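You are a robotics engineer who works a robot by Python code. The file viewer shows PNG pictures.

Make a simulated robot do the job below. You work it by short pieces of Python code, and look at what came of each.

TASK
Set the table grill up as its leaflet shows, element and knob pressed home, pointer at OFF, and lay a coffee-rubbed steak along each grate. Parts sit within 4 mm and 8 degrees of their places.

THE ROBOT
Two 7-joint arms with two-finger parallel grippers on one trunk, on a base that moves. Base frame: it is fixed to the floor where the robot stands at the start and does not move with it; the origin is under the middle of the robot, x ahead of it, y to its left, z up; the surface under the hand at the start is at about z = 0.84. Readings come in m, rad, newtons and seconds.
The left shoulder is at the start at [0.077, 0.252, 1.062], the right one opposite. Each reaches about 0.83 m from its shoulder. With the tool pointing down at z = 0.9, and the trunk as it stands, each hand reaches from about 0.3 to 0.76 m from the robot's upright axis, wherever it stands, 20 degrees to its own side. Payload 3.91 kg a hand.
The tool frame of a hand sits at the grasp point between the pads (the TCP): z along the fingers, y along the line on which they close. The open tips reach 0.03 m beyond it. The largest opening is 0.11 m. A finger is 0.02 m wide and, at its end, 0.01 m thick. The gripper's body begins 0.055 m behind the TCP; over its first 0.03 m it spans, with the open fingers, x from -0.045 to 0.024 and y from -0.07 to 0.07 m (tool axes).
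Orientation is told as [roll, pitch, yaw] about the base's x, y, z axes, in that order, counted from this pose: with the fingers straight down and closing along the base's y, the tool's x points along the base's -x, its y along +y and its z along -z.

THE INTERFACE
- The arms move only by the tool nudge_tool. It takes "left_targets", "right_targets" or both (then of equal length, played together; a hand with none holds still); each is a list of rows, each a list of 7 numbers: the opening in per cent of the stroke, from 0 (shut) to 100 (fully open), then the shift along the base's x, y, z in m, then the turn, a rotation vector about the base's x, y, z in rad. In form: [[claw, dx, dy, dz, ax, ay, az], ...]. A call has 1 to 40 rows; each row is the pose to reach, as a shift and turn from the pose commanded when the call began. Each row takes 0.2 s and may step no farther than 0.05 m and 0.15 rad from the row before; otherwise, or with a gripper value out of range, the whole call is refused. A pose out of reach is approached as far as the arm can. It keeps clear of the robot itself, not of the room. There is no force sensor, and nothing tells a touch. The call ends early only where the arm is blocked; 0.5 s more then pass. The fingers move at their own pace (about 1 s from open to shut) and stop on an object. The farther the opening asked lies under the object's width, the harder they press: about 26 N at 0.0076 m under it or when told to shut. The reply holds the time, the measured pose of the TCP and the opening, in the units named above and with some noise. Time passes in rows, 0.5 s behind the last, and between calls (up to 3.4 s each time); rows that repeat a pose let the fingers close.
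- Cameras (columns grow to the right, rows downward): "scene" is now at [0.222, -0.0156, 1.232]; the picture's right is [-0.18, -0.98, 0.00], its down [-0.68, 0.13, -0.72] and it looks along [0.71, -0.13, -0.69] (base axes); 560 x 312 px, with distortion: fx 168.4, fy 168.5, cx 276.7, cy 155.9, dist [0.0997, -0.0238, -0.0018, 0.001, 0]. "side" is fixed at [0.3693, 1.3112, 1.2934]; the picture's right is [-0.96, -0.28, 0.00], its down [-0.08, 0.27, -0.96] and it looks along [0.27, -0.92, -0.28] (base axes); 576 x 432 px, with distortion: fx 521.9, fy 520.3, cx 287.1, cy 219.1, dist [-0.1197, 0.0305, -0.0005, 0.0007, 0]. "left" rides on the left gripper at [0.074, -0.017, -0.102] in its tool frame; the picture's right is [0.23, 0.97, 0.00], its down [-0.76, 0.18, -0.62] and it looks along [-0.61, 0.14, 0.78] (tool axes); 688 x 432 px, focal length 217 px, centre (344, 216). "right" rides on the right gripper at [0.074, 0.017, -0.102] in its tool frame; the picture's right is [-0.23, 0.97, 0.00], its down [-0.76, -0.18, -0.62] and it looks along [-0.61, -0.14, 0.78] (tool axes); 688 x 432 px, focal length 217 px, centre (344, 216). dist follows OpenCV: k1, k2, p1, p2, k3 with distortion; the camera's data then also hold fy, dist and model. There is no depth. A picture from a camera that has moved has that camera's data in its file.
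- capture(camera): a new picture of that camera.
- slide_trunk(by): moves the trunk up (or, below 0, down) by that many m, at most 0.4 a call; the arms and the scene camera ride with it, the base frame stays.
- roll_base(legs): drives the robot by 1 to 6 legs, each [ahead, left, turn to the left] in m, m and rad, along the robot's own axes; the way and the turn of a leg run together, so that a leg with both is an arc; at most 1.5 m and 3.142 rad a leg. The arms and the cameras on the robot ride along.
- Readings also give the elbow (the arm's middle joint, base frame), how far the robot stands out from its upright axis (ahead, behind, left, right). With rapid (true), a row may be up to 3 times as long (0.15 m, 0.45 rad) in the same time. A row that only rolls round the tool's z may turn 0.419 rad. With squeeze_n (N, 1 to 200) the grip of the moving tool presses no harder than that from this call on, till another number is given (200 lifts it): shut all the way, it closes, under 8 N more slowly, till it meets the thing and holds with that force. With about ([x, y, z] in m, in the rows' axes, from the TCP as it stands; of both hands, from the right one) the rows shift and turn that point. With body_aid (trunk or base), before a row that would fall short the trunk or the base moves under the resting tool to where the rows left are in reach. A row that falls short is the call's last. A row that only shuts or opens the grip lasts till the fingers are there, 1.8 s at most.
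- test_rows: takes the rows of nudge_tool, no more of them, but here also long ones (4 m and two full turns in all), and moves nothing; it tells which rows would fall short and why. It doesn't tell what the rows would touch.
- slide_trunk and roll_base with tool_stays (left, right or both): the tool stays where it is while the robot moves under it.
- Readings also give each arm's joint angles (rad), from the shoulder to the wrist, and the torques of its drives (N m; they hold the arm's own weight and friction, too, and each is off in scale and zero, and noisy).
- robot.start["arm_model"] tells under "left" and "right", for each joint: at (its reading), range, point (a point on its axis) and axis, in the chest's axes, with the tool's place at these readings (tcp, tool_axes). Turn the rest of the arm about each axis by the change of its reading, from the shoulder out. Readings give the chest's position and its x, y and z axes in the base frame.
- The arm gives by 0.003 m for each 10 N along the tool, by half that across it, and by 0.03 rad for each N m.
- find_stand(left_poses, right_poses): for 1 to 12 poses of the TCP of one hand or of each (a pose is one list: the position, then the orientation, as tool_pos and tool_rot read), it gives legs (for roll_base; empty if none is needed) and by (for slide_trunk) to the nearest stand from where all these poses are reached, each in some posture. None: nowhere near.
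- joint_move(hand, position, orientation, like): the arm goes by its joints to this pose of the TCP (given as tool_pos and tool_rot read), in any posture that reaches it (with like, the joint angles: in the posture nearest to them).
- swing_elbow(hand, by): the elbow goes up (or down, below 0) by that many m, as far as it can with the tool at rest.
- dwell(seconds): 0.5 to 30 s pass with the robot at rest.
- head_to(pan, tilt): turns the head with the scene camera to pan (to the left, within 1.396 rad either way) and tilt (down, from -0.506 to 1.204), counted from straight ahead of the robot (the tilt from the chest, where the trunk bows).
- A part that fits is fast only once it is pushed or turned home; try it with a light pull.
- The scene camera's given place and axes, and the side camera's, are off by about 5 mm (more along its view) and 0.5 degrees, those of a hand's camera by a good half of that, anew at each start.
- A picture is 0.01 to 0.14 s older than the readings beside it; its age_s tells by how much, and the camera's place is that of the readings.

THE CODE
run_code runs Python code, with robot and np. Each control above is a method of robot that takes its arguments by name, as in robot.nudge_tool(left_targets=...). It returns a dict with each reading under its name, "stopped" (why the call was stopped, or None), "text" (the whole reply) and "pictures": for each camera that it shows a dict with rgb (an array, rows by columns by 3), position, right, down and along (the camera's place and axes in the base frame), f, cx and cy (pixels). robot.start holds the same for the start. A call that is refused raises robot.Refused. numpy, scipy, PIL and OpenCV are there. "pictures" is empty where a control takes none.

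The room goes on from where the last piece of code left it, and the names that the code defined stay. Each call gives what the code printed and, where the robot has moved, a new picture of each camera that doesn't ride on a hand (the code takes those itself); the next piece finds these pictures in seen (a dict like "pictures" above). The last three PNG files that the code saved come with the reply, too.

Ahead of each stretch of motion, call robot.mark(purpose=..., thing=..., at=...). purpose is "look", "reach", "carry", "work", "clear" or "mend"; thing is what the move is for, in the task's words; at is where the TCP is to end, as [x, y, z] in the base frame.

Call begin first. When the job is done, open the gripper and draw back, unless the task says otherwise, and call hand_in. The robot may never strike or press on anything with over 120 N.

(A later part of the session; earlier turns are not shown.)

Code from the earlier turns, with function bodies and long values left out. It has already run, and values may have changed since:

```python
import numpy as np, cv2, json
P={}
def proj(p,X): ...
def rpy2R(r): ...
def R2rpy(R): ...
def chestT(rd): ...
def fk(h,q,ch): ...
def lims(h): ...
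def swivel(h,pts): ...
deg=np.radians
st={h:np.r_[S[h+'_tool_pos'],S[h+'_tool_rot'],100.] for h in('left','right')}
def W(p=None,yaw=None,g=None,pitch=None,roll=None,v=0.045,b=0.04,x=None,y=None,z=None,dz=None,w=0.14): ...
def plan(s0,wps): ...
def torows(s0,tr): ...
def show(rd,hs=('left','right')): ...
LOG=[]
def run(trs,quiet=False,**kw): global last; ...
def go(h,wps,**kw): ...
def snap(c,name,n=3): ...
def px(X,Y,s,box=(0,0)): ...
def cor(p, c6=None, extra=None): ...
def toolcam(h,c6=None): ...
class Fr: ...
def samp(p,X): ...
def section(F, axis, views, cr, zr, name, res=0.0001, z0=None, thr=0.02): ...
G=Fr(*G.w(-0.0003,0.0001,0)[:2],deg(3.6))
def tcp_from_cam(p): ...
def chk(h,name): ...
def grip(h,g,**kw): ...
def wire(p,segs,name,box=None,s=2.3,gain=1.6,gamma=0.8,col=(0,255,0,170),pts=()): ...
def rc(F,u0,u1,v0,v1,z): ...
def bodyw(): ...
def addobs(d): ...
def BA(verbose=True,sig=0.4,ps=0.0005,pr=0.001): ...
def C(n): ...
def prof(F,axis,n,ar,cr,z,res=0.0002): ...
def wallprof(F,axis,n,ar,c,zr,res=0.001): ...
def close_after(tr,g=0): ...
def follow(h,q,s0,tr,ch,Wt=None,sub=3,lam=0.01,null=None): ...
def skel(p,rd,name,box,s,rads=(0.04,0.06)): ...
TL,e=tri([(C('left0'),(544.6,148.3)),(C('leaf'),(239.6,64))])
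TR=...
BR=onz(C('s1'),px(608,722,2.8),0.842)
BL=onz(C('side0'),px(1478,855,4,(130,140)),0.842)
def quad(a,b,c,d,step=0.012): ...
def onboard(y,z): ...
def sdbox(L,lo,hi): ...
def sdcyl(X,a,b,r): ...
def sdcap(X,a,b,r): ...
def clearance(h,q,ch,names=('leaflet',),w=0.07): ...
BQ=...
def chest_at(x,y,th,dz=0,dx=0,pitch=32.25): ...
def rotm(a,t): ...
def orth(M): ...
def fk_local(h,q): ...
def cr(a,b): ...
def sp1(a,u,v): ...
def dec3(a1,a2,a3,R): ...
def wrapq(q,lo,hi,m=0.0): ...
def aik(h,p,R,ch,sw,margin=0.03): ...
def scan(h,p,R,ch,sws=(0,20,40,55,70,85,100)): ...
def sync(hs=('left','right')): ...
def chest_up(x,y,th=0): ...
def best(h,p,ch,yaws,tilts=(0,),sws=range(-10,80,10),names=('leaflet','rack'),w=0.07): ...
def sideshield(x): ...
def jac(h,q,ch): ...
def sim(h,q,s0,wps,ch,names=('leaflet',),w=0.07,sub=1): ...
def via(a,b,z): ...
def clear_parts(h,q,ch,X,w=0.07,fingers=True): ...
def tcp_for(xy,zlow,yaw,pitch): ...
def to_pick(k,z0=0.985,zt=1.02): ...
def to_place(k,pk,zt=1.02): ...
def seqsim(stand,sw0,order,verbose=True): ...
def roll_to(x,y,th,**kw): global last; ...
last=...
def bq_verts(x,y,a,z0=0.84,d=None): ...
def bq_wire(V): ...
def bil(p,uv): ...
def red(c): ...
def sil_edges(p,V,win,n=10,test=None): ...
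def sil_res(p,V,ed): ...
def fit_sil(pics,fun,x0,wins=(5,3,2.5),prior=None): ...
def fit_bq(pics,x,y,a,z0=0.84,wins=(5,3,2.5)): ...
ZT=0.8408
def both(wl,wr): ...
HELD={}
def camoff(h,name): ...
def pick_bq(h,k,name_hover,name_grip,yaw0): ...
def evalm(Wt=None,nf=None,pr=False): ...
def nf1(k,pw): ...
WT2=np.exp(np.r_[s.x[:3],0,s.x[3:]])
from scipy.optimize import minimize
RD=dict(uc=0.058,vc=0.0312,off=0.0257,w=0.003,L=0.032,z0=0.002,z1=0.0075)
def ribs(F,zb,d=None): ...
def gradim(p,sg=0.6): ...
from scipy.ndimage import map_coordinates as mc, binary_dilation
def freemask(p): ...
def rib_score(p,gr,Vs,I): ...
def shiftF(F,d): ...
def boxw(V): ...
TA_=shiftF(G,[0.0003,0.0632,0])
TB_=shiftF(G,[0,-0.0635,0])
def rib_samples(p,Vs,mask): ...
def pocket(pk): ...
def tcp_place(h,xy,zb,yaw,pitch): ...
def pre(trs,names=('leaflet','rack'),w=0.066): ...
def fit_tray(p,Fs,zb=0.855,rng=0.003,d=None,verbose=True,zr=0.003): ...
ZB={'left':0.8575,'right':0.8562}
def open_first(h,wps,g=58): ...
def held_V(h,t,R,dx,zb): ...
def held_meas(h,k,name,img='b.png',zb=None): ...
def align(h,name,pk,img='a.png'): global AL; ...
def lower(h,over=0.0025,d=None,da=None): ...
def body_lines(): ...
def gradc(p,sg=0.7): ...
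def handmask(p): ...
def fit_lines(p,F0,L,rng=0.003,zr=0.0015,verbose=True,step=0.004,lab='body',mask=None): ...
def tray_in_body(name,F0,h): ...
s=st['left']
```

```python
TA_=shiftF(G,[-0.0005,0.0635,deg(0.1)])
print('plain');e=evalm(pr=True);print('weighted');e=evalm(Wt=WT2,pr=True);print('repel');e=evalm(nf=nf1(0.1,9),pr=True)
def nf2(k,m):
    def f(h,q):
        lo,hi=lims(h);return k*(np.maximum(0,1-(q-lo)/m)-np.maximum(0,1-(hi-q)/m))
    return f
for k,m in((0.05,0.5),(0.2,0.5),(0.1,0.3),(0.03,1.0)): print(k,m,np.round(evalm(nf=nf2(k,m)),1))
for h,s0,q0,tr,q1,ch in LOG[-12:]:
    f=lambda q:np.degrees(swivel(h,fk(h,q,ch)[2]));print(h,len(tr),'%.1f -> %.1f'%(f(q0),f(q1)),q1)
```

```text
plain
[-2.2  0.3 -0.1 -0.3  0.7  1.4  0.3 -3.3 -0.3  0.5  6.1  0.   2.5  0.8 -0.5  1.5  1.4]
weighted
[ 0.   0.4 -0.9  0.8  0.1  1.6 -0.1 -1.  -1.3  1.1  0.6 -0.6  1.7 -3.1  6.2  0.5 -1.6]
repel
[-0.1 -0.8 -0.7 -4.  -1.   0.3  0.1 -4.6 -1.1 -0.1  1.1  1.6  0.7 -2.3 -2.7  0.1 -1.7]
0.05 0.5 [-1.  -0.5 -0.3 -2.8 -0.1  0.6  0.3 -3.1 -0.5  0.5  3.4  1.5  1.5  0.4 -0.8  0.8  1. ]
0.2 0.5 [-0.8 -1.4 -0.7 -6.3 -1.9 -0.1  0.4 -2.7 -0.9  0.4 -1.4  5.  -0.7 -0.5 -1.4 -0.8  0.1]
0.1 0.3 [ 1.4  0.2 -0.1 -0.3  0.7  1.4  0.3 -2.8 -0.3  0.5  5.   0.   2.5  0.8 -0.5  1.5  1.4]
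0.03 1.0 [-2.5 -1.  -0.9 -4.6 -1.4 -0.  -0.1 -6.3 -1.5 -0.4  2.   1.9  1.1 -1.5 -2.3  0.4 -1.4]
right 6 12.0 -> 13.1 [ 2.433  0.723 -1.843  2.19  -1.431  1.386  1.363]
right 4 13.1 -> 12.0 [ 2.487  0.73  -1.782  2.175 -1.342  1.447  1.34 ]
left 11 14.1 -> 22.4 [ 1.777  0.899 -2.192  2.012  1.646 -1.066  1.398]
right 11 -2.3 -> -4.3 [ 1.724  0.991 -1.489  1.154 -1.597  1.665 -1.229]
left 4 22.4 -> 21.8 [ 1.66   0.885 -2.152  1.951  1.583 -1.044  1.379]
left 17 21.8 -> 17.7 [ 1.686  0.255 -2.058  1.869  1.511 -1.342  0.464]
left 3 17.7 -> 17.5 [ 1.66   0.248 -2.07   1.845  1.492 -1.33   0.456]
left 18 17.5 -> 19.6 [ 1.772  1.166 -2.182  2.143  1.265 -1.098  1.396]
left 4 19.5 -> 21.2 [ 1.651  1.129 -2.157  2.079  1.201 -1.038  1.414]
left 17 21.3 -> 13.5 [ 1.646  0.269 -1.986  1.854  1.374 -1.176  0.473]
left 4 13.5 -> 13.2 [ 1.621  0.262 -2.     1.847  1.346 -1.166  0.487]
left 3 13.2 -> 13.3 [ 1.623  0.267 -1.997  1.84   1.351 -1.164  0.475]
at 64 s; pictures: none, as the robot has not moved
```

```python
YAWP={1:8.8,4:9.5,5:-28.9,6:-24.4,7:72.9};TILT={1:0,4:15,5:0,6:0,7:-15};YAWD={1:-86.4,4:-86.4,5:-86.4,6:-86.4,7:93.6}
def pick_pose(k):
    b=tcp_for(BQ[k][:2],0.8445,deg(YAWP[k]),deg(TILT[k]))
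    if k==1: b[0]-=0.004
    return b
def to_pick(k,s):
    b=pick_pose(k);kw=dict(yaw=deg(YAWP[k]),pitch=deg(TILT[k]));y0=np.degrees(s[5])
    w=[W(z=0.965,v=0.03,b=0.025)]
    if k==1: return w+[W((0.53,-0.04,0.975),yaw=deg(-45),pitch=0,g=60,b=0.04),W((b[0],b[1],0.955),b=0.02,**kw),W(b,v=0.025)]
    if k==4: return w+[W((0.55,0.0,0.99),yaw=deg(-55),pitch=deg(8),g=60,b=0.05),W((0.555,0.26,0.99),b=0.03,**kw),W((b[0]+0.01,b[1],0.93),v=0.03,b=0.025),W(b,v=0.02)]
    if k in(5,6): return w+[W((0.58,-0.02,1.01),yaw=deg(-65),pitch=0,g=60,b=0.08),W((b[0]+0.02,b[1]-0.03,1.02),b=0.05,**kw),W((b[0],b[1],0.93),v=0.035,b=0.02),W(b,v=0.022)]
    if k==7: return w+[W((0.62,0.0,1.01),yaw=deg(-30),pitch=0,g=60,b=0.08),W((b[0]-0.02,b[1]-0.04,1.01),b=0.05,**kw),W((b[0],b[1],0.93),v=0.035,b=0.02),W(b,v=0.022)]
def to_place(k,t,yw):
    b=pick_pose(k);end=[W((t[0],t[1],0.965),yaw=yw,b=0.03),W(t,v=0.02)]
    if k==1: return [W(z=0.965,v=0.035,b=0.02),W((0.53,-0.04,0.98),yaw=deg(-45),b=0.04)]+end
    if k==4: return [W((b[0]+0.01,b[1],0.93),v=0.03,b=0.025),W((0.555,0.26,0.99),b=0.03),W((0.55,-0.02,0.99),yaw=deg(-55),b=0.06)]+end
    if k in(5,6): return [W(z=0.93,v=0.035,b=0.02),W((b[0]+0.02,b[1]-0.03,1.02),b=0.05),W((0.58,-0.04,1.01),yaw=deg(-65),b=0.08)]+end
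    if k==7: return [W(z=0.93,v=0.035,b=0.02),W((b[0]-0.02,b[1]-0.04,1.01),b=0.05),W((0.58,-0.04,1.01),yaw=deg(85),b=0.08),W((t[0]+0.03,t[1]-0.04,0.98),yaw=yw,b=0.03),W((t[0],t[1],0.945),v=0.03,b=0.02),W(t,v=0.02)]
def seqsim(order,sw=None):
    ch=chestT(last);s=st['left'].copy();q=np.array(last['left_joint angles'])
    if sw: q=[x for x in aik('left',s[:3],rpy2R(s[3:6]),ch,deg(sw)) if x[1]<1.57 and x[5]<0][0]
    for k,pk in order:
        tr=plan(s,to_pick(k,s));r2=sim('left',q,s,tr,ch,('rack',),0.066)[3];q,s,t,c=sim('left',q,s,tr,ch,('leaflet',),0.066);print(' pick',k,t,'rack %.0f'%(r2*1000))
        F=pocket(pk);pp=tcp_for((F.x,F.y),0.866,deg(YAWD[k]),deg(TILT[k]))
        tr=plan(s,to_place(k,pp,deg(YAWD[k])));r2=sim('left',q,s,tr,ch,('rack',),0.046)[3];q,s,t,c=sim('left',q,s,tr,ch,('leaflet',),0.046);print(' place',pk,t,'rack %.0f'%(r2*1000))
order=[(4,(0,1)),(5,(1,2)),(1,(0,2)),(6,(0,3)),(7,(0,0))]
seqsim(order);print();seqsim(order,25)
```

```text
pick 4 clear 39 leaflet/fore at [ 0.46 -0.06  0.91] | end clear 46 sw 23 | j3 margin 0.39 | err 0.0 rack 33
 place (0, 1) clear 36 leaflet/fore at [ 0.35 -0.07  0.9 ] | end clear 36 sw 13 | j2 margin 0.34 | err 0.0 rack 40
 pick 5 clear 42 leaflet/fore at [ 0.35 -0.07  0.91] | end clear 53 sw 25 | j2 margin 0.35 | err 0.0 rack 29
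 place (1, 2) clear 53 leaflet/fore at [0.6  0.4  0.89] | end clear 60 sw 14 | j3 margin 0.40 | err 0.0 rack 32
 pick 1 clear 63 leaflet/cam at [ 0.55 -0.01  0.97] | end clear 66 sw 17 | j2 margin 0.49 | err 0.0 rack 12
 place (0, 2) clear 42 leaflet/fore at [ 0.35 -0.13  0.9 ] | end clear 42 sw 12 | j2 margin 0.33 | err 0.0 rack 16
 pick 6 clear 48 leaflet/fore at [ 0.35 -0.13  0.91] | end clear 71 sw 30 | j2 margin 0.33 | err 0.0 rack 46
 place (0, 3) clear 55 leaflet/upper at [ 0.35 -0.19  0.9 ] | end clear 55 sw 14 | j2 margin 0.17 | err 0.0 rack 46
 pick 7 clear 62 leaflet/upper at [0.79 0.45 0.88] | end clear 62 sw 32 | j2 margin 0.18 | err 0.0 rack 42
 place (0, 0) clear 69 leaflet/upper at [0.79 0.45 0.89] | end clear 111 sw 21 | j7 margin 0.05 | err 315.0 rack 41

 pick 4 clear 40 leaflet/cam at [ 0.48 -0.05  0.97] | end clear 59 sw 30 | j3 margin 0.06 | err 0.0 rack 33
 place (0, 1) clear 55 leaflet/cam at [0.51 0.3  0.92] | end clear 59 sw 25 | j3 margin 0.07 | err 0.0 rack 40
 pick 5 clear 47 leaflet/cam at [ 0.5  -0.04  0.99] | end clear 61 sw 29 | j3 margin 0.03 | err 0.0 rack 29
 place (1, 2) clear 60 leaflet/fore at [0.6  0.4  0.89] | end clear 75 sw 27 | j3 margin 0.05 | err 0.0 rack 32
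 pick 1 clear 63 leaflet/cam at [ 0.55 -0.01  0.97] | end clear 95 sw 34 | j3 margin 0.22 | err 0.0 rack 12
 place (0, 2) clear 62 leaflet/cam at [ 0.54 -0.02  0.98] | end clear 69 sw 27 | j2 margin 0.23 | err 0.0 rack 16
 pick 6 clear 54 leaflet/cam at [ 0.49 -0.06  0.99] | end clear 86 sw 37 | j3 margin 0.02 | err 0.0 rack 46
 place (0, 3) clear 83 leaflet/cam at [ 0.55 -0.05  1.  ] | end clear 90 sw 28 | j3 margin 0.03 | err 0.0 rack 46
 pick 7 clear 77 leaflet/upper at [0.79 0.45 0.88] | end clear 77 sw 47 | j3 margin 0.03 | err 0.0 rack 42
 place (0, 0) clear 27 leaflet/hand at [ 0.34 -0.01  0.93] | end clear 30 sw 82 | j3 margin 0.03 | err 156.9 rack 41
at 64 s; pictures: none, as the robot has not moved
```

```python
YAWP[7]=-17.1;TILT[7]=0;YAWD[7]=-86.4;TILT[6]=22
def guard(trs,names=('leaflet','rack'),w=0.066,need=(0.02,0.008)):
    ch=chestT(last);ok=True
    for h,t in trs.items():
        qs,err=follow(h,last[h+'_joint angles'],st[h],t,ch,sub=1);o=''
        for nme,nd in zip(names,need):
            cl=[clearance(h,x,ch,(nme,),w) for x in qs];i=int(np.argmin([c[0] for c in cl]));o+=' | %s %.0f %s at %s'%(nme,cl[i][0]*1000,cl[i][2],np.round(t[i][:3],2));ok&=cl[i][0]>nd
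        lo,hi=lims(h);m=np.minimum(qs-lo,hi-qs);ok&=err.max()<0.002
        print('  plan',h,len(t),'rows, end sw %.0f'%np.degrees(swivel(h,fk(h,qs[-1],ch)[2])),'j%d %.2f'%(m.min(0).argmin()+1,m.min()),'err %.0f'%(err.max()*1000),o)
    n=max(len(t) for t in trs.values());T={h:np.array(list(t)+[t[-1]]*(n-len(t))) for h,t in trs.items()};ix=np.unique(np.linspace(0,n-1,min(n,40)).round().astype(int))
    tx=robot.test_rows(**{h+'_targets':torows(st[h],t[ix]) for h,t in T.items()})['text']
    if 'every row' not in tx: print(tx);ok=False
    if not ok: raise RuntimeError('plan not safe')
NS=[12]
def nm(h): NS[0]+=1;return h[0]+str(NS[0])
def cycle(k,pk,word):
    h='left';tr=close_after(open_first(h,to_pick(k,st[h])));guard({h:tr})
    robot.mark(purpose="clear", thing="briquette in its pocket", at=[float(st[h][0]),float(st[h][1]),0.965])
    robot.mark(purpose="reach", thing=word+" briquette", at=[float(v) for v in tr[-1][:3]])
    run({h:tr})
    if last['stopped'] or not held_meas(h,k,nm(h)): print('check the grip');return
    F=pocket(pk);yw=F.a-np.pi/2;t=tcp_place(h,(F.x,F.y),0.873,yw,st[h][4]);tr=plan(st[h],to_place(k,t,yw));guard({h:tr},w=0.046)
    robot.mark(purpose="carry", thing=word+" briquette", at=[float(t[0]),float(t[1]),float(t[2]-0.011)])
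    run({h:tr});align(h,nm(h),pk)
cycle(4,(0,1),'third')
```

```text
plan left 22 rows, end sw 23 j3 0.39 err 0  | leaflet 35 fore at [ 0.46 -0.06  0.9 ] | rack 33 finger at [0.55 0.05 0.99]
left pos [0.5044, 0.2994, 0.8758] rot [-0.1 14.9  9.6] w 0.045 err mm [ 0.6  0.5 -0.3] 
   q [ 1.62   1.332 -2.129  2.039  1.503 -1.091  1.185] elbow [0.4236, 0.5308, 1.2304] sw 22 tq [9.15, 1.68, 6.89, 4.0, 0.2, -0.25, 0.05]
t 70.3 stopped None base [0.13, 0.0273, -0.348] chest [0.117, 0.0346, 1.2591] [0.9314, -0.3348, -0.1429]
{"left joints allow a turn about the tool's z of": [4.189, -1.745]}
l13 tcp by camera [0.5051, 0.2977, 0.8755] [-0.06 14.94  9.61] minus cmd mm [ 1.3 -1.2 -0.6]
held: expected dx 0.4 fitted 0.3 n [44]; bottom centre in tool mm [-1.   0.3 35.6] width 0.045
  plan left 20 rows, end sw 11 j2 0.35 err 0  | leaflet 37 fore at [ 0.35 -0.07  0.91] | rack 40 finger at [0.55 0.06 0.99]
left pos [0.346, -0.0703, 0.9096] rot [ -0.1  14.7 -86.2] w 0.045 err mm [-0.   1.3  2. ] 
   q [ 1.593 -0.045 -1.981  1.829  1.525 -1.401  0.731] elbow [0.5144, 0.1154, 1.2054] sw 10 tq [14.88, -0.06, 7.98, 3.51, 0.13, -0.35, 0.08]
t 74.8 stopped None base [0.13, 0.0273, -0.348] chest [0.1166, 0.0348, 1.2595] [0.9317, -0.3349, -0.1406]
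{"left joints allow a turn about the tool's z of": [3.665, -2.269]}
l14 tcp by camera [0.3457, -0.0722, 0.9083] [ -0.09  14.83 -86.35] minus cmd mm [-0.3 -0.5  0.7]
  slip mm 0.7 n [34] bottom z 0.8737 tilt [ 0.   0.1 -0.  -0.1]
  tray shift mm [-0.46  0.33] deg 0.45 dz -0.4 score 0.250 (median 0.165) 295
  to pocket mm [0.1 0.9] deg 0.50 bottom over tray floor mm 14.4 tray in body [-1.  63.8]
  clearance (np.float64(0.03560239258993398), 'leaflet', 'fore')
at 75 s; pictures: scene, side, b.png, a.png
```

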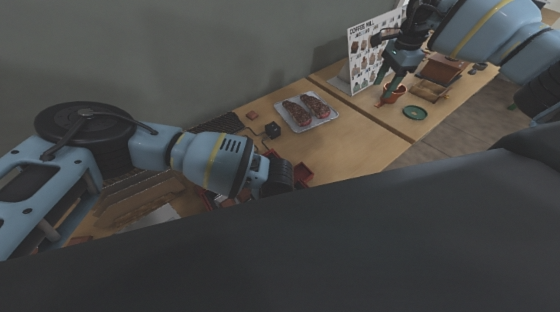

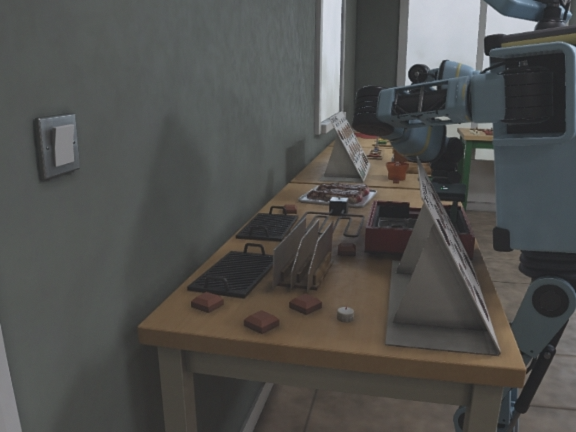

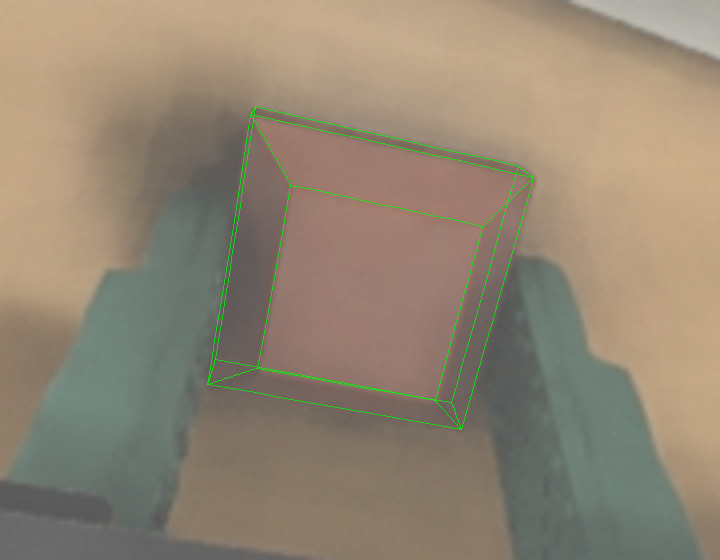

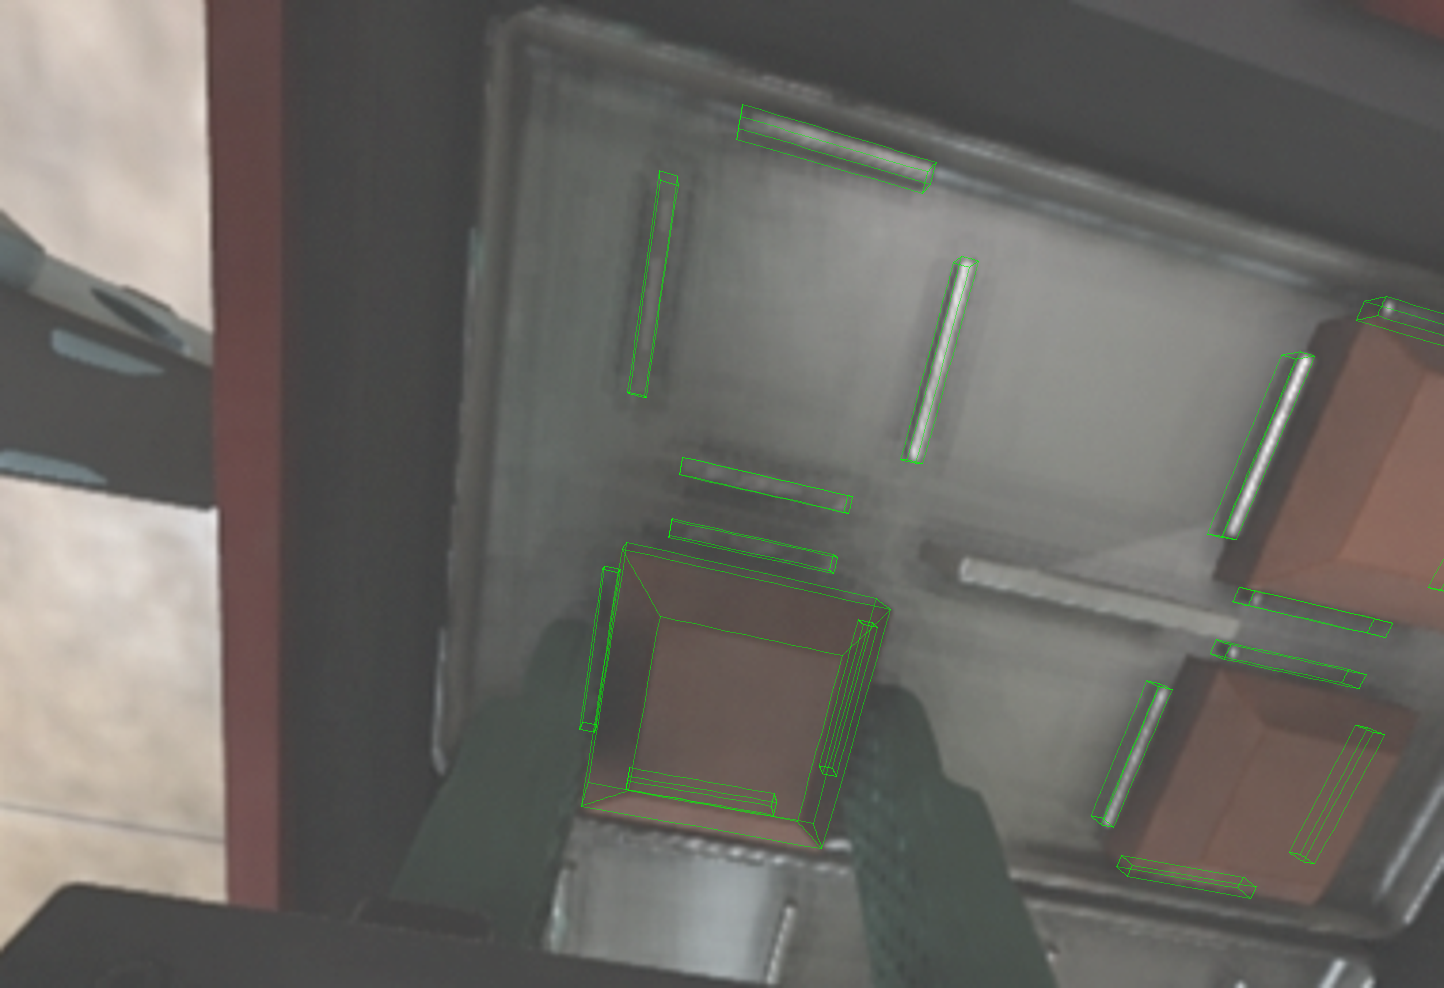

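```python
def fingergap(h):
    R=rpy2R(st[h][3:6]);zb=(HELD[h]['V'][:4]@R.T)[:,2].mean();zf=min((R@np.array([sx*0.0097,0,0.030]))[2] for sx in(1,-1));return zf-zb
def seat(h,pk):
    ov=float(np.clip(0.0063-fingergap(h),0.001,0.0035));print('finger gap %.1f, over %.1f'%(fingergap(h)*1000,ov*1000))
    lower(h,ov,da=AL['da']*0.7);align(h,nm(h),pk)
seat('left',(0,1))
```

```text
finger gap 3.2, over 3.1
left pos [0.3465, -0.0708, 0.8968] rot [ -0.1  14.7 -86.2] w 0.045 err mm [ 0.3 -0.   0.4] 
   q [ 1.573 -0.047 -2.     1.815  1.503 -1.389  0.728] elbow [0.5132, 0.1158, 1.1995] sw 10 tq [14.9, -0.46, 8.07, 3.66, 0.11, -0.33, 0.03]
t 75.8 stopped None base [0.13, 0.0273, -0.348] chest [0.1166, 0.0348, 1.2595] [0.9317, -0.3349, -0.1406]
{"left joints allow a turn about the tool's z of": [3.665, -2.269]}
l15 tcp by camera [0.3463, -0.0696, 0.8968] [ -0.02  14.89 -86.25] minus cmd mm [0.1 1.2 0.4]
  slip mm 0.7 n [19] bottom z 0.8621 tilt [ 0.  0. -0. -0.]
  tray shift mm [0.55 1.54] deg 0.55 dz -0.7 score 0.236 (median 0.159) 321
  to pocket mm [ 0.5 -0.6] deg 0.51 bottom over tray floor mm 3.1 tray in body [ 0. 65.]
  clearance (np.float64(0.03142477569191136), 'leaflet', 'fore')
at 76 s; pictures: scene, side, a.png
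```

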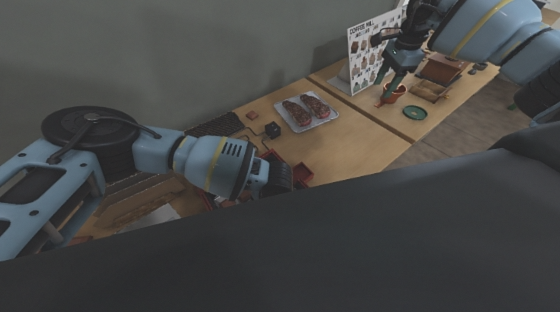

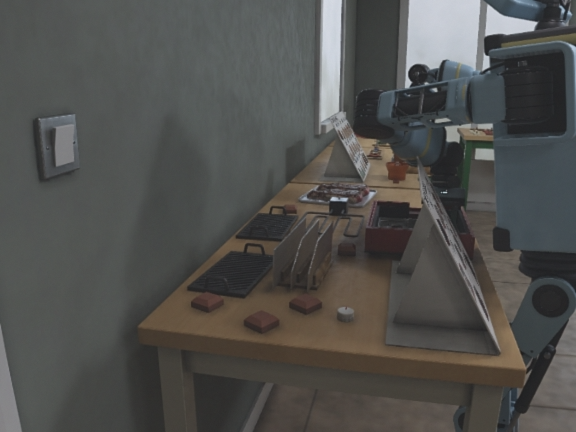

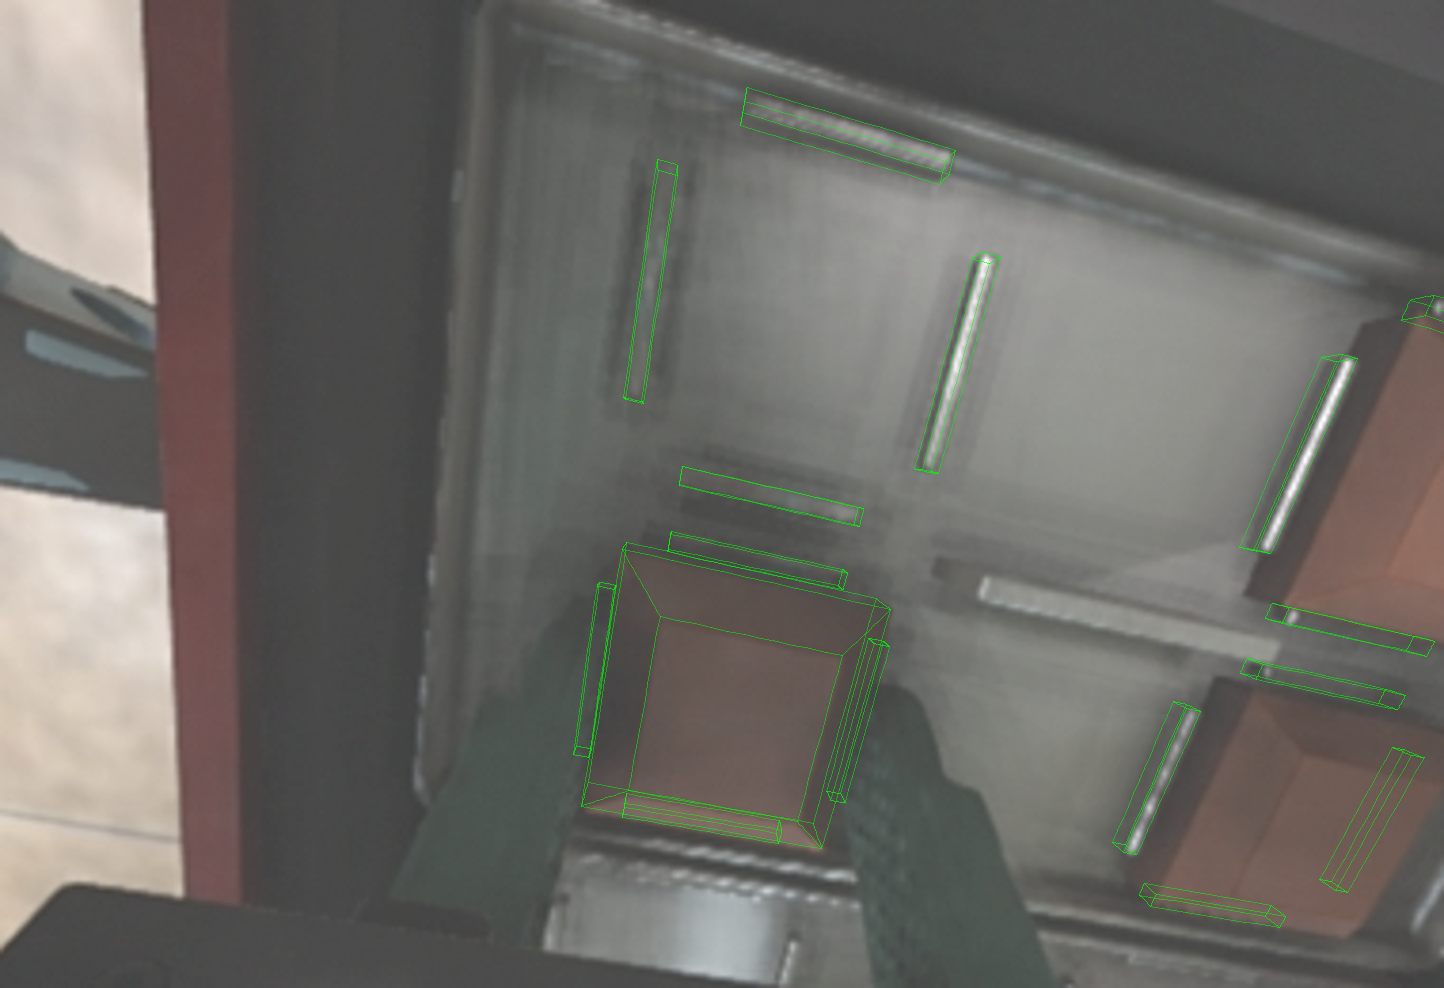

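```python
TA_=shiftF(G,[-0.0005,0.064,deg(0.5)])
def to_place(k,t,yw):
    b=pick_pose(k);end=[W((t[0],t[1],0.965),yaw=yw,b=0.03),W(t,v=0.02)]
    if k==1: return [W(z=0.965,v=0.035,b=0.02),W((0.53,-0.04,0.98),yaw=deg(-45),b=0.04)]+end
    if k==6: return [W(z=0.93,v=0.035,b=0.02),W((b[0],b[1]-0.04,1.02),b=0.05),W((0.57,-0.06,1.01),yaw=deg(-75),b=0.08),W((t[0]+0.01,t[1]-0.03,0.97),yaw=yw,b=0.03),W((t[0],t[1],0.935),v=0.025,b=0.015),W(t,v=0.02)]
    if k==5: return [W(z=0.93,v=0.035,b=0.02),W((b[0]+0.02,b[1]-0.03,1.02),b=0.05),W((0.58,-0.04,1.01),yaw=deg(-65),b=0.08)]+end
    if k==7: return [W(z=0.93,v=0.035,b=0.02),W((b[0]-0.02,b[1]-0.04,1.01),b=0.05),W((0.58,-0.05,1.01),yaw=deg(-65),b=0.08)]+end
def to_pick(k,s):
    b=pick_pose(k);kw=dict(yaw=deg(YAWP[k]),pitch=deg(TILT[k]))
    w=[W(z=0.965,v=0.03,b=0.025)] if s[1]<-0.04 else [W(z=0.93,v=0.025,b=0.012),W((s[0]+0.01,s[1]-0.035,0.97),v=0.03,b=0.025)]
    if k==1: return w+[W((0.53,-0.05,0.975),yaw=deg(-45),pitch=0,g=60,b=0.04),W((b[0],b[1],0.955),b=0.02,**kw),W(b,v=0.025)]
    if k in(5,6): return w+[W((0.57,-0.05,1.01),yaw=deg(-70),pitch=deg(12),g=60,b=0.08),W((b[0]+0.02*(k==5),b[1]-0.04,1.02),b=0.05,**kw),W((b[0],b[1],0.93),v=0.035,b=0.02),W(b,v=0.022)]
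    if k==7: return w+[W((0.60,-0.03,1.01),yaw=deg(-65),pitch=0,g=60,b=0.08),W((b[0]-0.02,b[1]-0.04,1.01),b=0.05,**kw),W((b[0],b[1],0.93),v=0.035,b=0.02),W(b,v=0.022)]
order=[(6,(0,0)),(5,(1,2)),(1,(0,2)),(7,(0,3))]
seqsim(order);print();seqsim(order,24)
```

```text
pick 6 clear 36 leaflet/fore at [ 0.35 -0.07  0.91] | end clear 61 sw 32 | j6 margin 0.32 | err 0.0 rack 45
 place (0, 0) clear 10 leaflet/fore at [ 0.34 -0.01  0.9 ] | end clear 10 sw 12 | j6 margin 0.31 | err 0.0 rack 45
 pick 5 clear 15 leaflet/fore at [ 0.34 -0.01  0.91] | end clear 52 sw 24 | j2 margin 0.41 | err 0.0 rack 29
 place (1, 2) clear 53 leaflet/fore at [0.6  0.4  0.89] | end clear 57 sw 12 | j3 margin 0.45 | err 0.0 rack 32
 pick 1 clear 61 leaflet/upper at [0.58 0.06 0.87] | end clear 61 sw 15 | j2 margin 0.50 | err 0.0 rack 12
 place (0, 2) clear 39 leaflet/fore at [ 0.35 -0.13  0.9 ] | end clear 39 sw 10 | j2 margin 0.34 | err 0.0 rack 16
 pick 7 clear 44 leaflet/fore at [ 0.35 -0.13  0.91] | end clear 45 sw 27 | j2 margin 0.34 | err 0.1 rack 43
 place (0, 3) clear 49 leaflet/upper at [ 0.35 -0.19  0.9 ] | end clear 49 sw 11 | j2 margin 0.18 | err 0.1 rack 43

 pick 6 clear 63 leaflet/fore at [ 0.35 -0.07  0.91] | end clear 74 sw 42 | j3 margin 0.19 | err 0.0 rack 45
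 place (0, 0) clear 37 leaflet/fore at [ 0.34 -0.01  0.9 ] | end clear 37 sw 26 | j3 margin 0.19 | err 0.0 rack 45
 pick 5 clear 42 leaflet/fore at [ 0.34 -0.01  0.91] | end clear 61 sw 29 | j3 margin 0.05 | err 0.0 rack 29
 place (1, 2) clear 60 leaflet/fore at [0.6  0.4  0.89] | end clear 74 sw 26 | j3 margin 0.06 | err 0.0 rack 32
 pick 1 clear 69 leaflet/cam at [0.55 0.   0.97] | end clear 95 sw 34 | j3 margin 0.23 | err 0.0 rack 12
 place (0, 2) clear 62 leaflet/cam at [ 0.54 -0.02  0.98] | end clear 67 sw 26 | j2 margin 0.23 | err 0.0 rack 16
 pick 7 clear 54 leaflet/upper at [0.79 0.45 0.87] | end clear 54 sw 40 | j2 margin 0.25 | err 0.1 rack 43
 place (0, 3) clear 64 leaflet/upper at [0.79 0.45 0.89] | end clear 88 sw 27 | j2 margin 0.10 | err 0.2 rack 43
at 76 s; pictures: none, as the robot has not moved
```

```python
def fetch(k,word):
    h='left';tr=close_after(open_first(h,to_pick(k,st[h])));guard({h:tr})
    robot.mark(purpose="reach", thing=word+" briquette", at=[float(v) for v in tr[-1][:3]])
    run({h:tr})
def bring(k,pk,word):
    h='left'
    if last['stopped'] or not held_meas(h,k,nm(h)): print('check the grip');return
    F=pocket(pk);yw=F.a-np.pi/2;t=tcp_place(h,(F.x,F.y),0.873,yw,st[h][4]);tr=plan(st[h],to_place(k,t,yw));guard({h:tr},w=0.046)
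    robot.mark(purpose="carry", thing=word+" briquette", at=[float(t[0]),float(t[1]),float(t[2]-0.011)])
    run({h:tr});align(h,nm(h),pk)
fetch(6,'fourth')
robot.mark(purpose="carry", thing="fourth briquette, elbow up to pass the leaflet", at=[0.342,-0.014,0.896])
last=robot.swing_elbow(hand='left',by=0.03);show(last,('left',))
bring(6,(0,0),'fourth')
```

```text
plan left 27 rows, end sw 32 j6 0.32 err 0  | leaflet 32 fore at [ 0.35 -0.07  0.9 ] | rack 45 finger at [0.6  0.1  1.01]
left pos [0.6671, 0.4941, 0.8762] rot [ -0.2  21.9 -24.4] w 0.0451 err mm [ 0.2 -0.4  0.1] 
   q [ 1.55   1.136 -2.063  1.04   1.773 -1.361 -0.209] elbow [0.4679, 0.4834, 1.2121] sw 32 tq [13.51, 3.08, 5.58, -1.0, -0.07, -0.49, 0.06]
t 82.7 stopped None base [0.13, 0.0273, -0.348] chest [0.119, 0.0348, 1.2588] [0.9311, -0.3347, -0.1449]
{"left joints allow a turn about the tool's z of": [2.793, -3.142]}
left pos [0.667, 0.4942, 0.8762] rot [ -0.2  21.9 -24.4] w 0.0451 err mm [ 0.1 -0.3  0.1] 
   q [ 1.775  1.045 -2.515  1.044  2.033 -1.222 -0.26 ] elbow [0.4913, 0.4644, 1.2439] sw 48 tq [13.63, -0.35, 4.57, -3.11, -0.18, -0.57, 0.06]
t 84.0 stopped None base [0.13, 0.0273, -0.348] chest [0.1191, 0.0349, 1.2586] [0.931, -0.3347, -0.1457]
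l16 tcp by camera [0.6669, 0.4951, 0.8766] [ -0.29  21.99 -24.35] minus cmd mm [-0.   0.5  0.6]
held: expected dx 2.5 fitted 1.2 n [31]; bottom centre in tool mm [-3.1  0.5 37.4] width 0.0451
  plan left 24 rows, end sw 33 j3 0.03 err 0  | leaflet 54 fore at [ 0.34 -0.01  0.91] | rack 45 finger at [0.61 0.15 1.01]
left pos [0.3418, -0.0118, 0.9095] rot [  0.1  21.8 -86. ] w 0.0451 err mm [-0.1  0.4  0.7] 
   q [ 1.63   0.017 -2.053  1.96   1.583 -1.422  0.784] elbow [0.526, 0.1345, 1.2153] sw 14 tq [15.35, 0.74, 7.92, 3.93, 0.23, -0.41, 0.01]
t 89.2 stopped None base [0.13, 0.0273, -0.348] chest [0.1173, 0.0355, 1.2597] [0.9316, -0.3349, -0.1412]
{"left joints allow a turn about the tool's z of": [3.665, -2.269]}
l17 tcp by camera [0.3414, -0.0129, 0.9098] [ -0.04  21.81 -86.  ] minus cmd mm [-0.5 -0.8  1. ]
  slip mm 0.6 n [36] bottom z 0.8739 tilt [ 0.2 -0.  -0.2  0. ]
  tray shift mm [ 0.17 -1.28] deg 0.13 dz 0.4 score 0.209 (median 0.144) 231
  to pocket mm [ 0.7 -0.2] deg 0.32 bottom over tray floor mm 14.2 tray in body [-0.3 62.7]
  clearance (np.float64(0.017483417371392765), 'leaflet', 'fore')
at 89 s; pictures: scene, side, b.png, a.png
```

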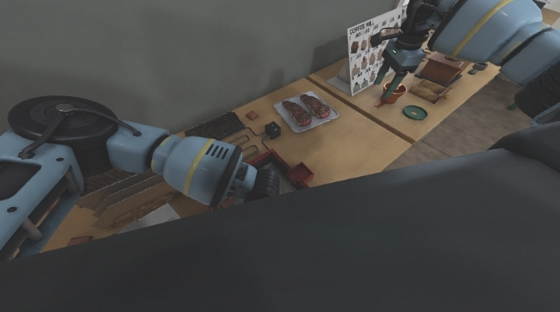

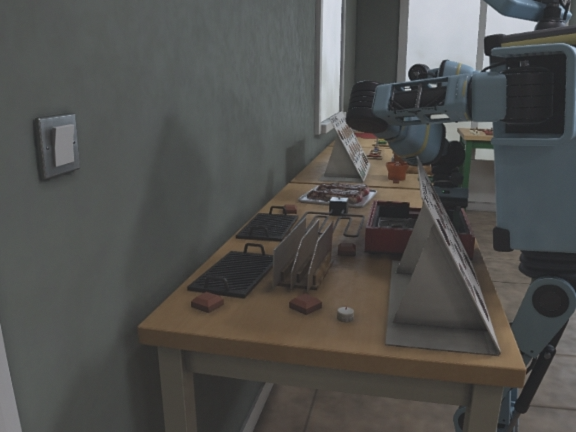

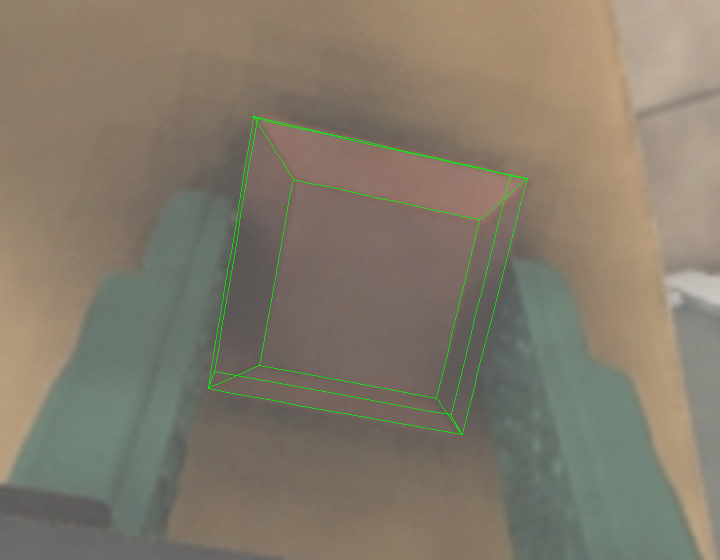

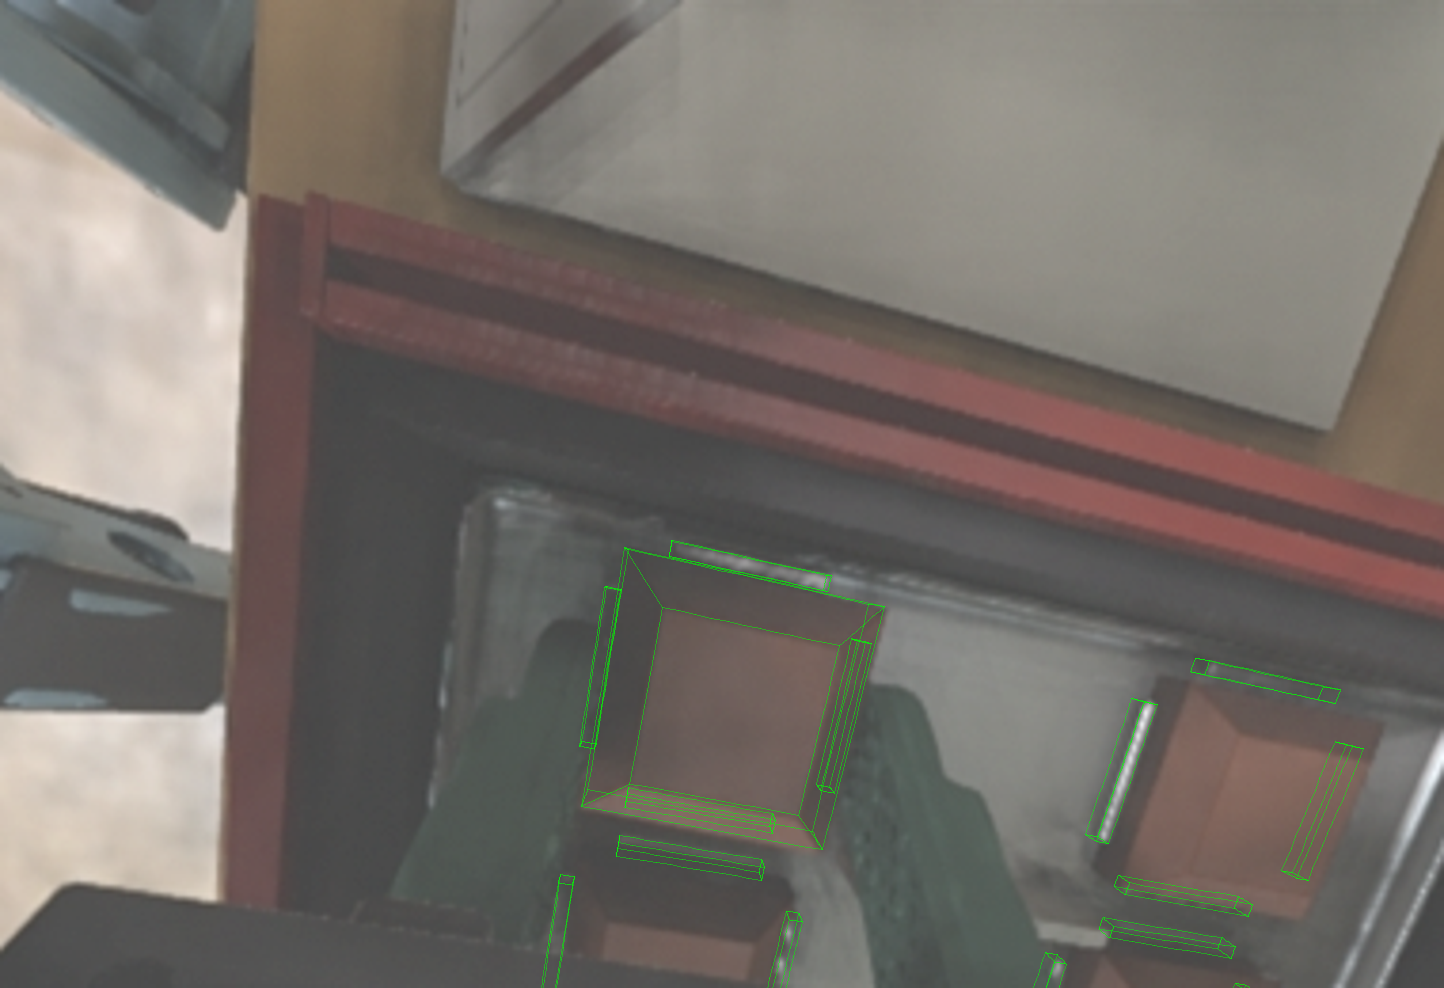

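```python
snap('side','side9',5);snap('right','r18',4)
a=P['side9']['rgb'].astype(float);b=P['side7']['rgb'].astype(float)
print('leaflet shift px',cv2.phaseCorrelate(a[200:350,390:490].mean(2),b[200:350,390:490].mean(2)))
wire(C('side9'),[[TL,TR,BR,BL,TL]],'a.png',(340,70,500,230),7,gain=2.2,col=(0,255,0,90))
s=st['left'];guard({'left':plan(s,[W(dz=-0.0115,v=0.004)])},names=('leaflet',),need=(0.005,))
for nme,kw in(('k0.02',nf1(0.02,1)),('k0.04',nf1(0.04,1)),('k0.05p3',nf1(0.05,3)),('k0.1p5',nf1(0.1,5)),('lim',nf2(0.3,0.5)),('lim',nf2(0.1,0.8))): print(nme,np.round(evalm(nf=kw),1))
evalm(pr=True);
```

```text
leaflet shift px ((0.015171271062349945, 0.08484799139785082), 0.7665822454725)
  plan left 4 rows, end sw 13 j2 0.41 err 0  | leaflet 14 fore at [ 0.34 -0.01  0.9 ]
k0.02 [-5.1 -1.4 -1.  -5.3 -0.6 -0.2 -0.3 -9.2 -1.7 -0.5  1.4 -0.9  0.9 -5.8 -5.1  0.2 -5.2 -2.9 -6.6 -7.6  6.7]
k0.04 [ -7.7  -2.9  -1.8  -9.8  -1.9  -1.5  -0.8 -14.1  -3.2  -1.5  -2.8  -1.8  -0.7 -11.5  -8.6  -1.  -10.9  -5.5 -12.9 -13.8  -5.1]
k0.05p3 [-4.  -1.9 -1.4 -7.5 -2.3 -0.8 -0.4 -9.4 -2.5 -1.1 -1.   0.9  0.1 -5.7 -5.  -0.4 -5.2 -2.8 -5.2 -6.1  2.2]
k0.1p5 [-2.2 -2.  -1.5 -8.  -3.3 -0.9 -0.4 -8.3 -2.7 -1.3 -2.6  2.3 -0.8 -5.7 -5.1 -1.  -5.5 -2.8 -4.2 -5.   0.1]
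lim [-1.2 -1.6 -0.8 -7.1 -2.6 -0.1  0.4 -2.6 -1.2  0.4 -2.9  6.7 -1.7 -0.9 -1.7 -1.4 -0.3 -0.5 -2.   0.4  4.4]
lim [-2.5 -1.8 -1.5 -7.  -3.2 -0.7 -0.3 -7.  -1.8 -0.8 -2.9  5.  -1.3 -3.  -4.1 -1.4 -4.  -2.1 -0.  -2.3  3.3]
[-2.2  0.3 -0.1 -0.3  0.7  1.4  0.3 -3.3 -0.3  0.5  6.1  0.   2.5  0.8 -0.5  1.5  1.4  0.7  1.   0.2 20.4]
at 89 s; pictures: scene, side, a.png
```

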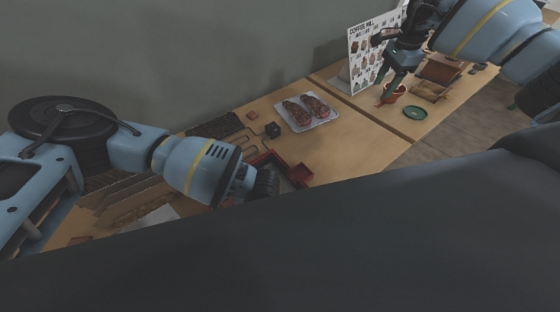

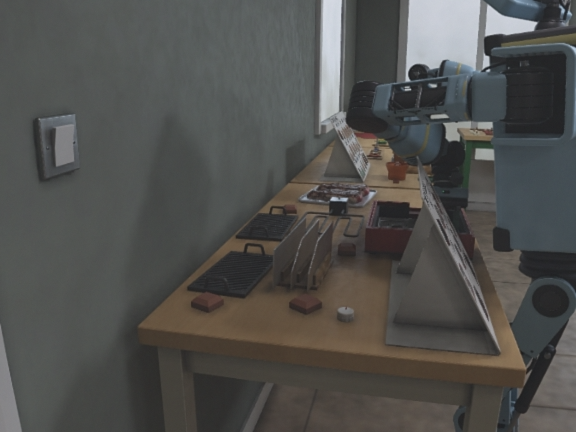

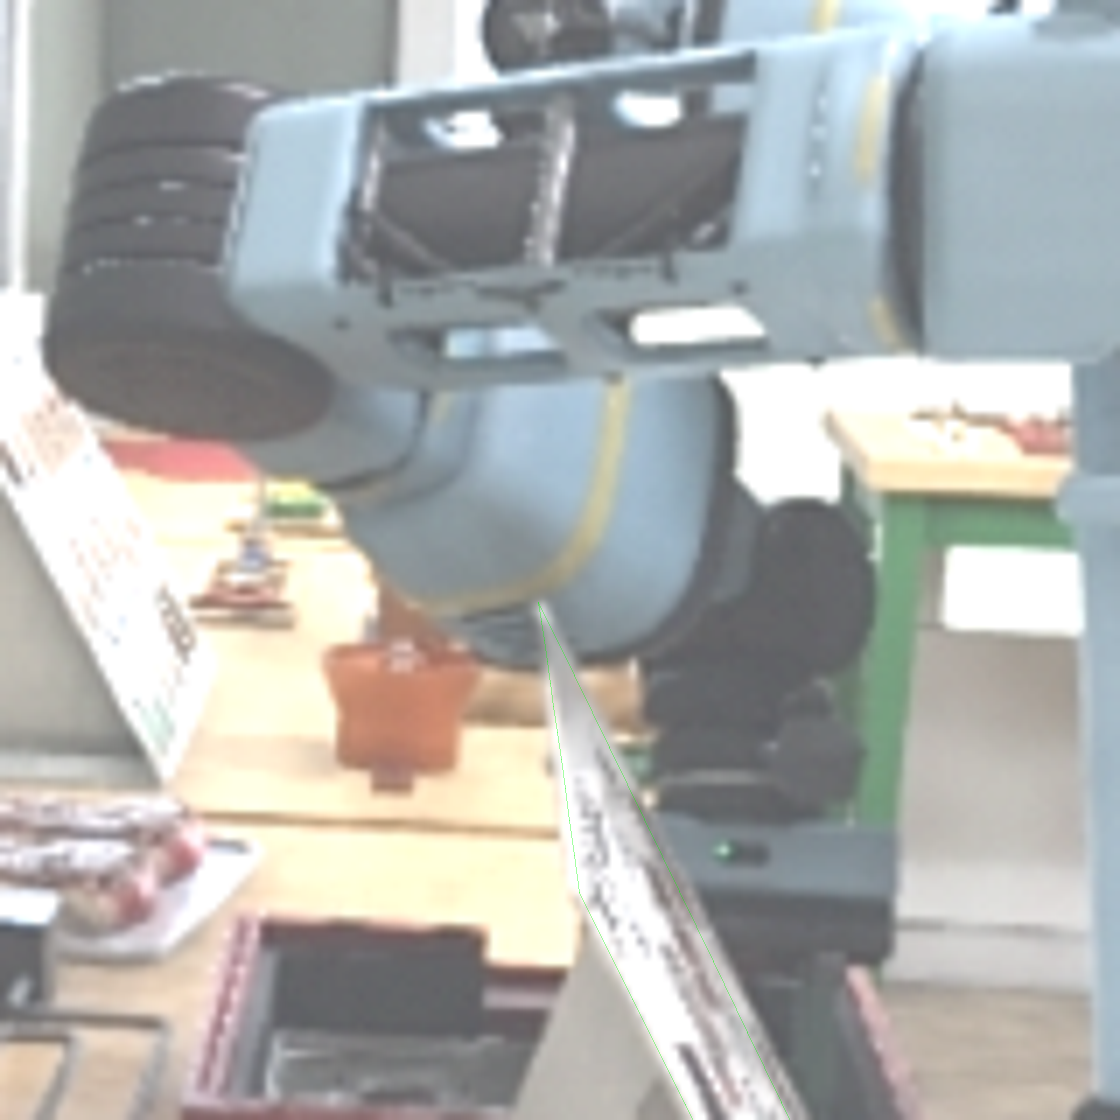

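```python
seat('left',(0,0))
```

```text
finger gap 4.4, over 1.9
left pos [0.3427, -0.0127, 0.8966] rot [ -0.1  21.8 -86. ] w 0.0451 err mm [ 0.1 -0.4  0.1] 
   q [ 1.607  0.012 -2.072  1.936  1.56  -1.41   0.775] elbow [0.5267, 0.1336, 1.2067] sw 13 tq [15.0, -0.18, 7.48, 3.81, 0.15, -0.39, 0.06]
t 90.1 stopped None base [0.13, 0.0273, -0.348] chest [0.1174, 0.0355, 1.2597] [0.9316, -0.3349, -0.1414]
{"left joints allow a turn about the tool's z of": [3.665, -2.094]}
l18 tcp by camera [0.3418, -0.0124, 0.8967] [ -0.04  21.91 -86.  ] minus cmd mm [-0.8 -0.1  0.1]
  slip mm 0.6 n [29] bottom z 0.8608 tilt [ 0.1 -0.1 -0.1  0.1]
  tray shift mm [-0.49 -0.47] deg -0.09 dz 0.2 score 0.204 (median 0.140) 243
  to pocket mm [-0.3  0.3] deg 0.11 bottom over tray floor mm 1.1 tray in body [-1.  63.5]
  clearance (np.float64(0.012541124937619122), 'leaflet', 'fore')
at 90 s; pictures: scene, side, a.png
```

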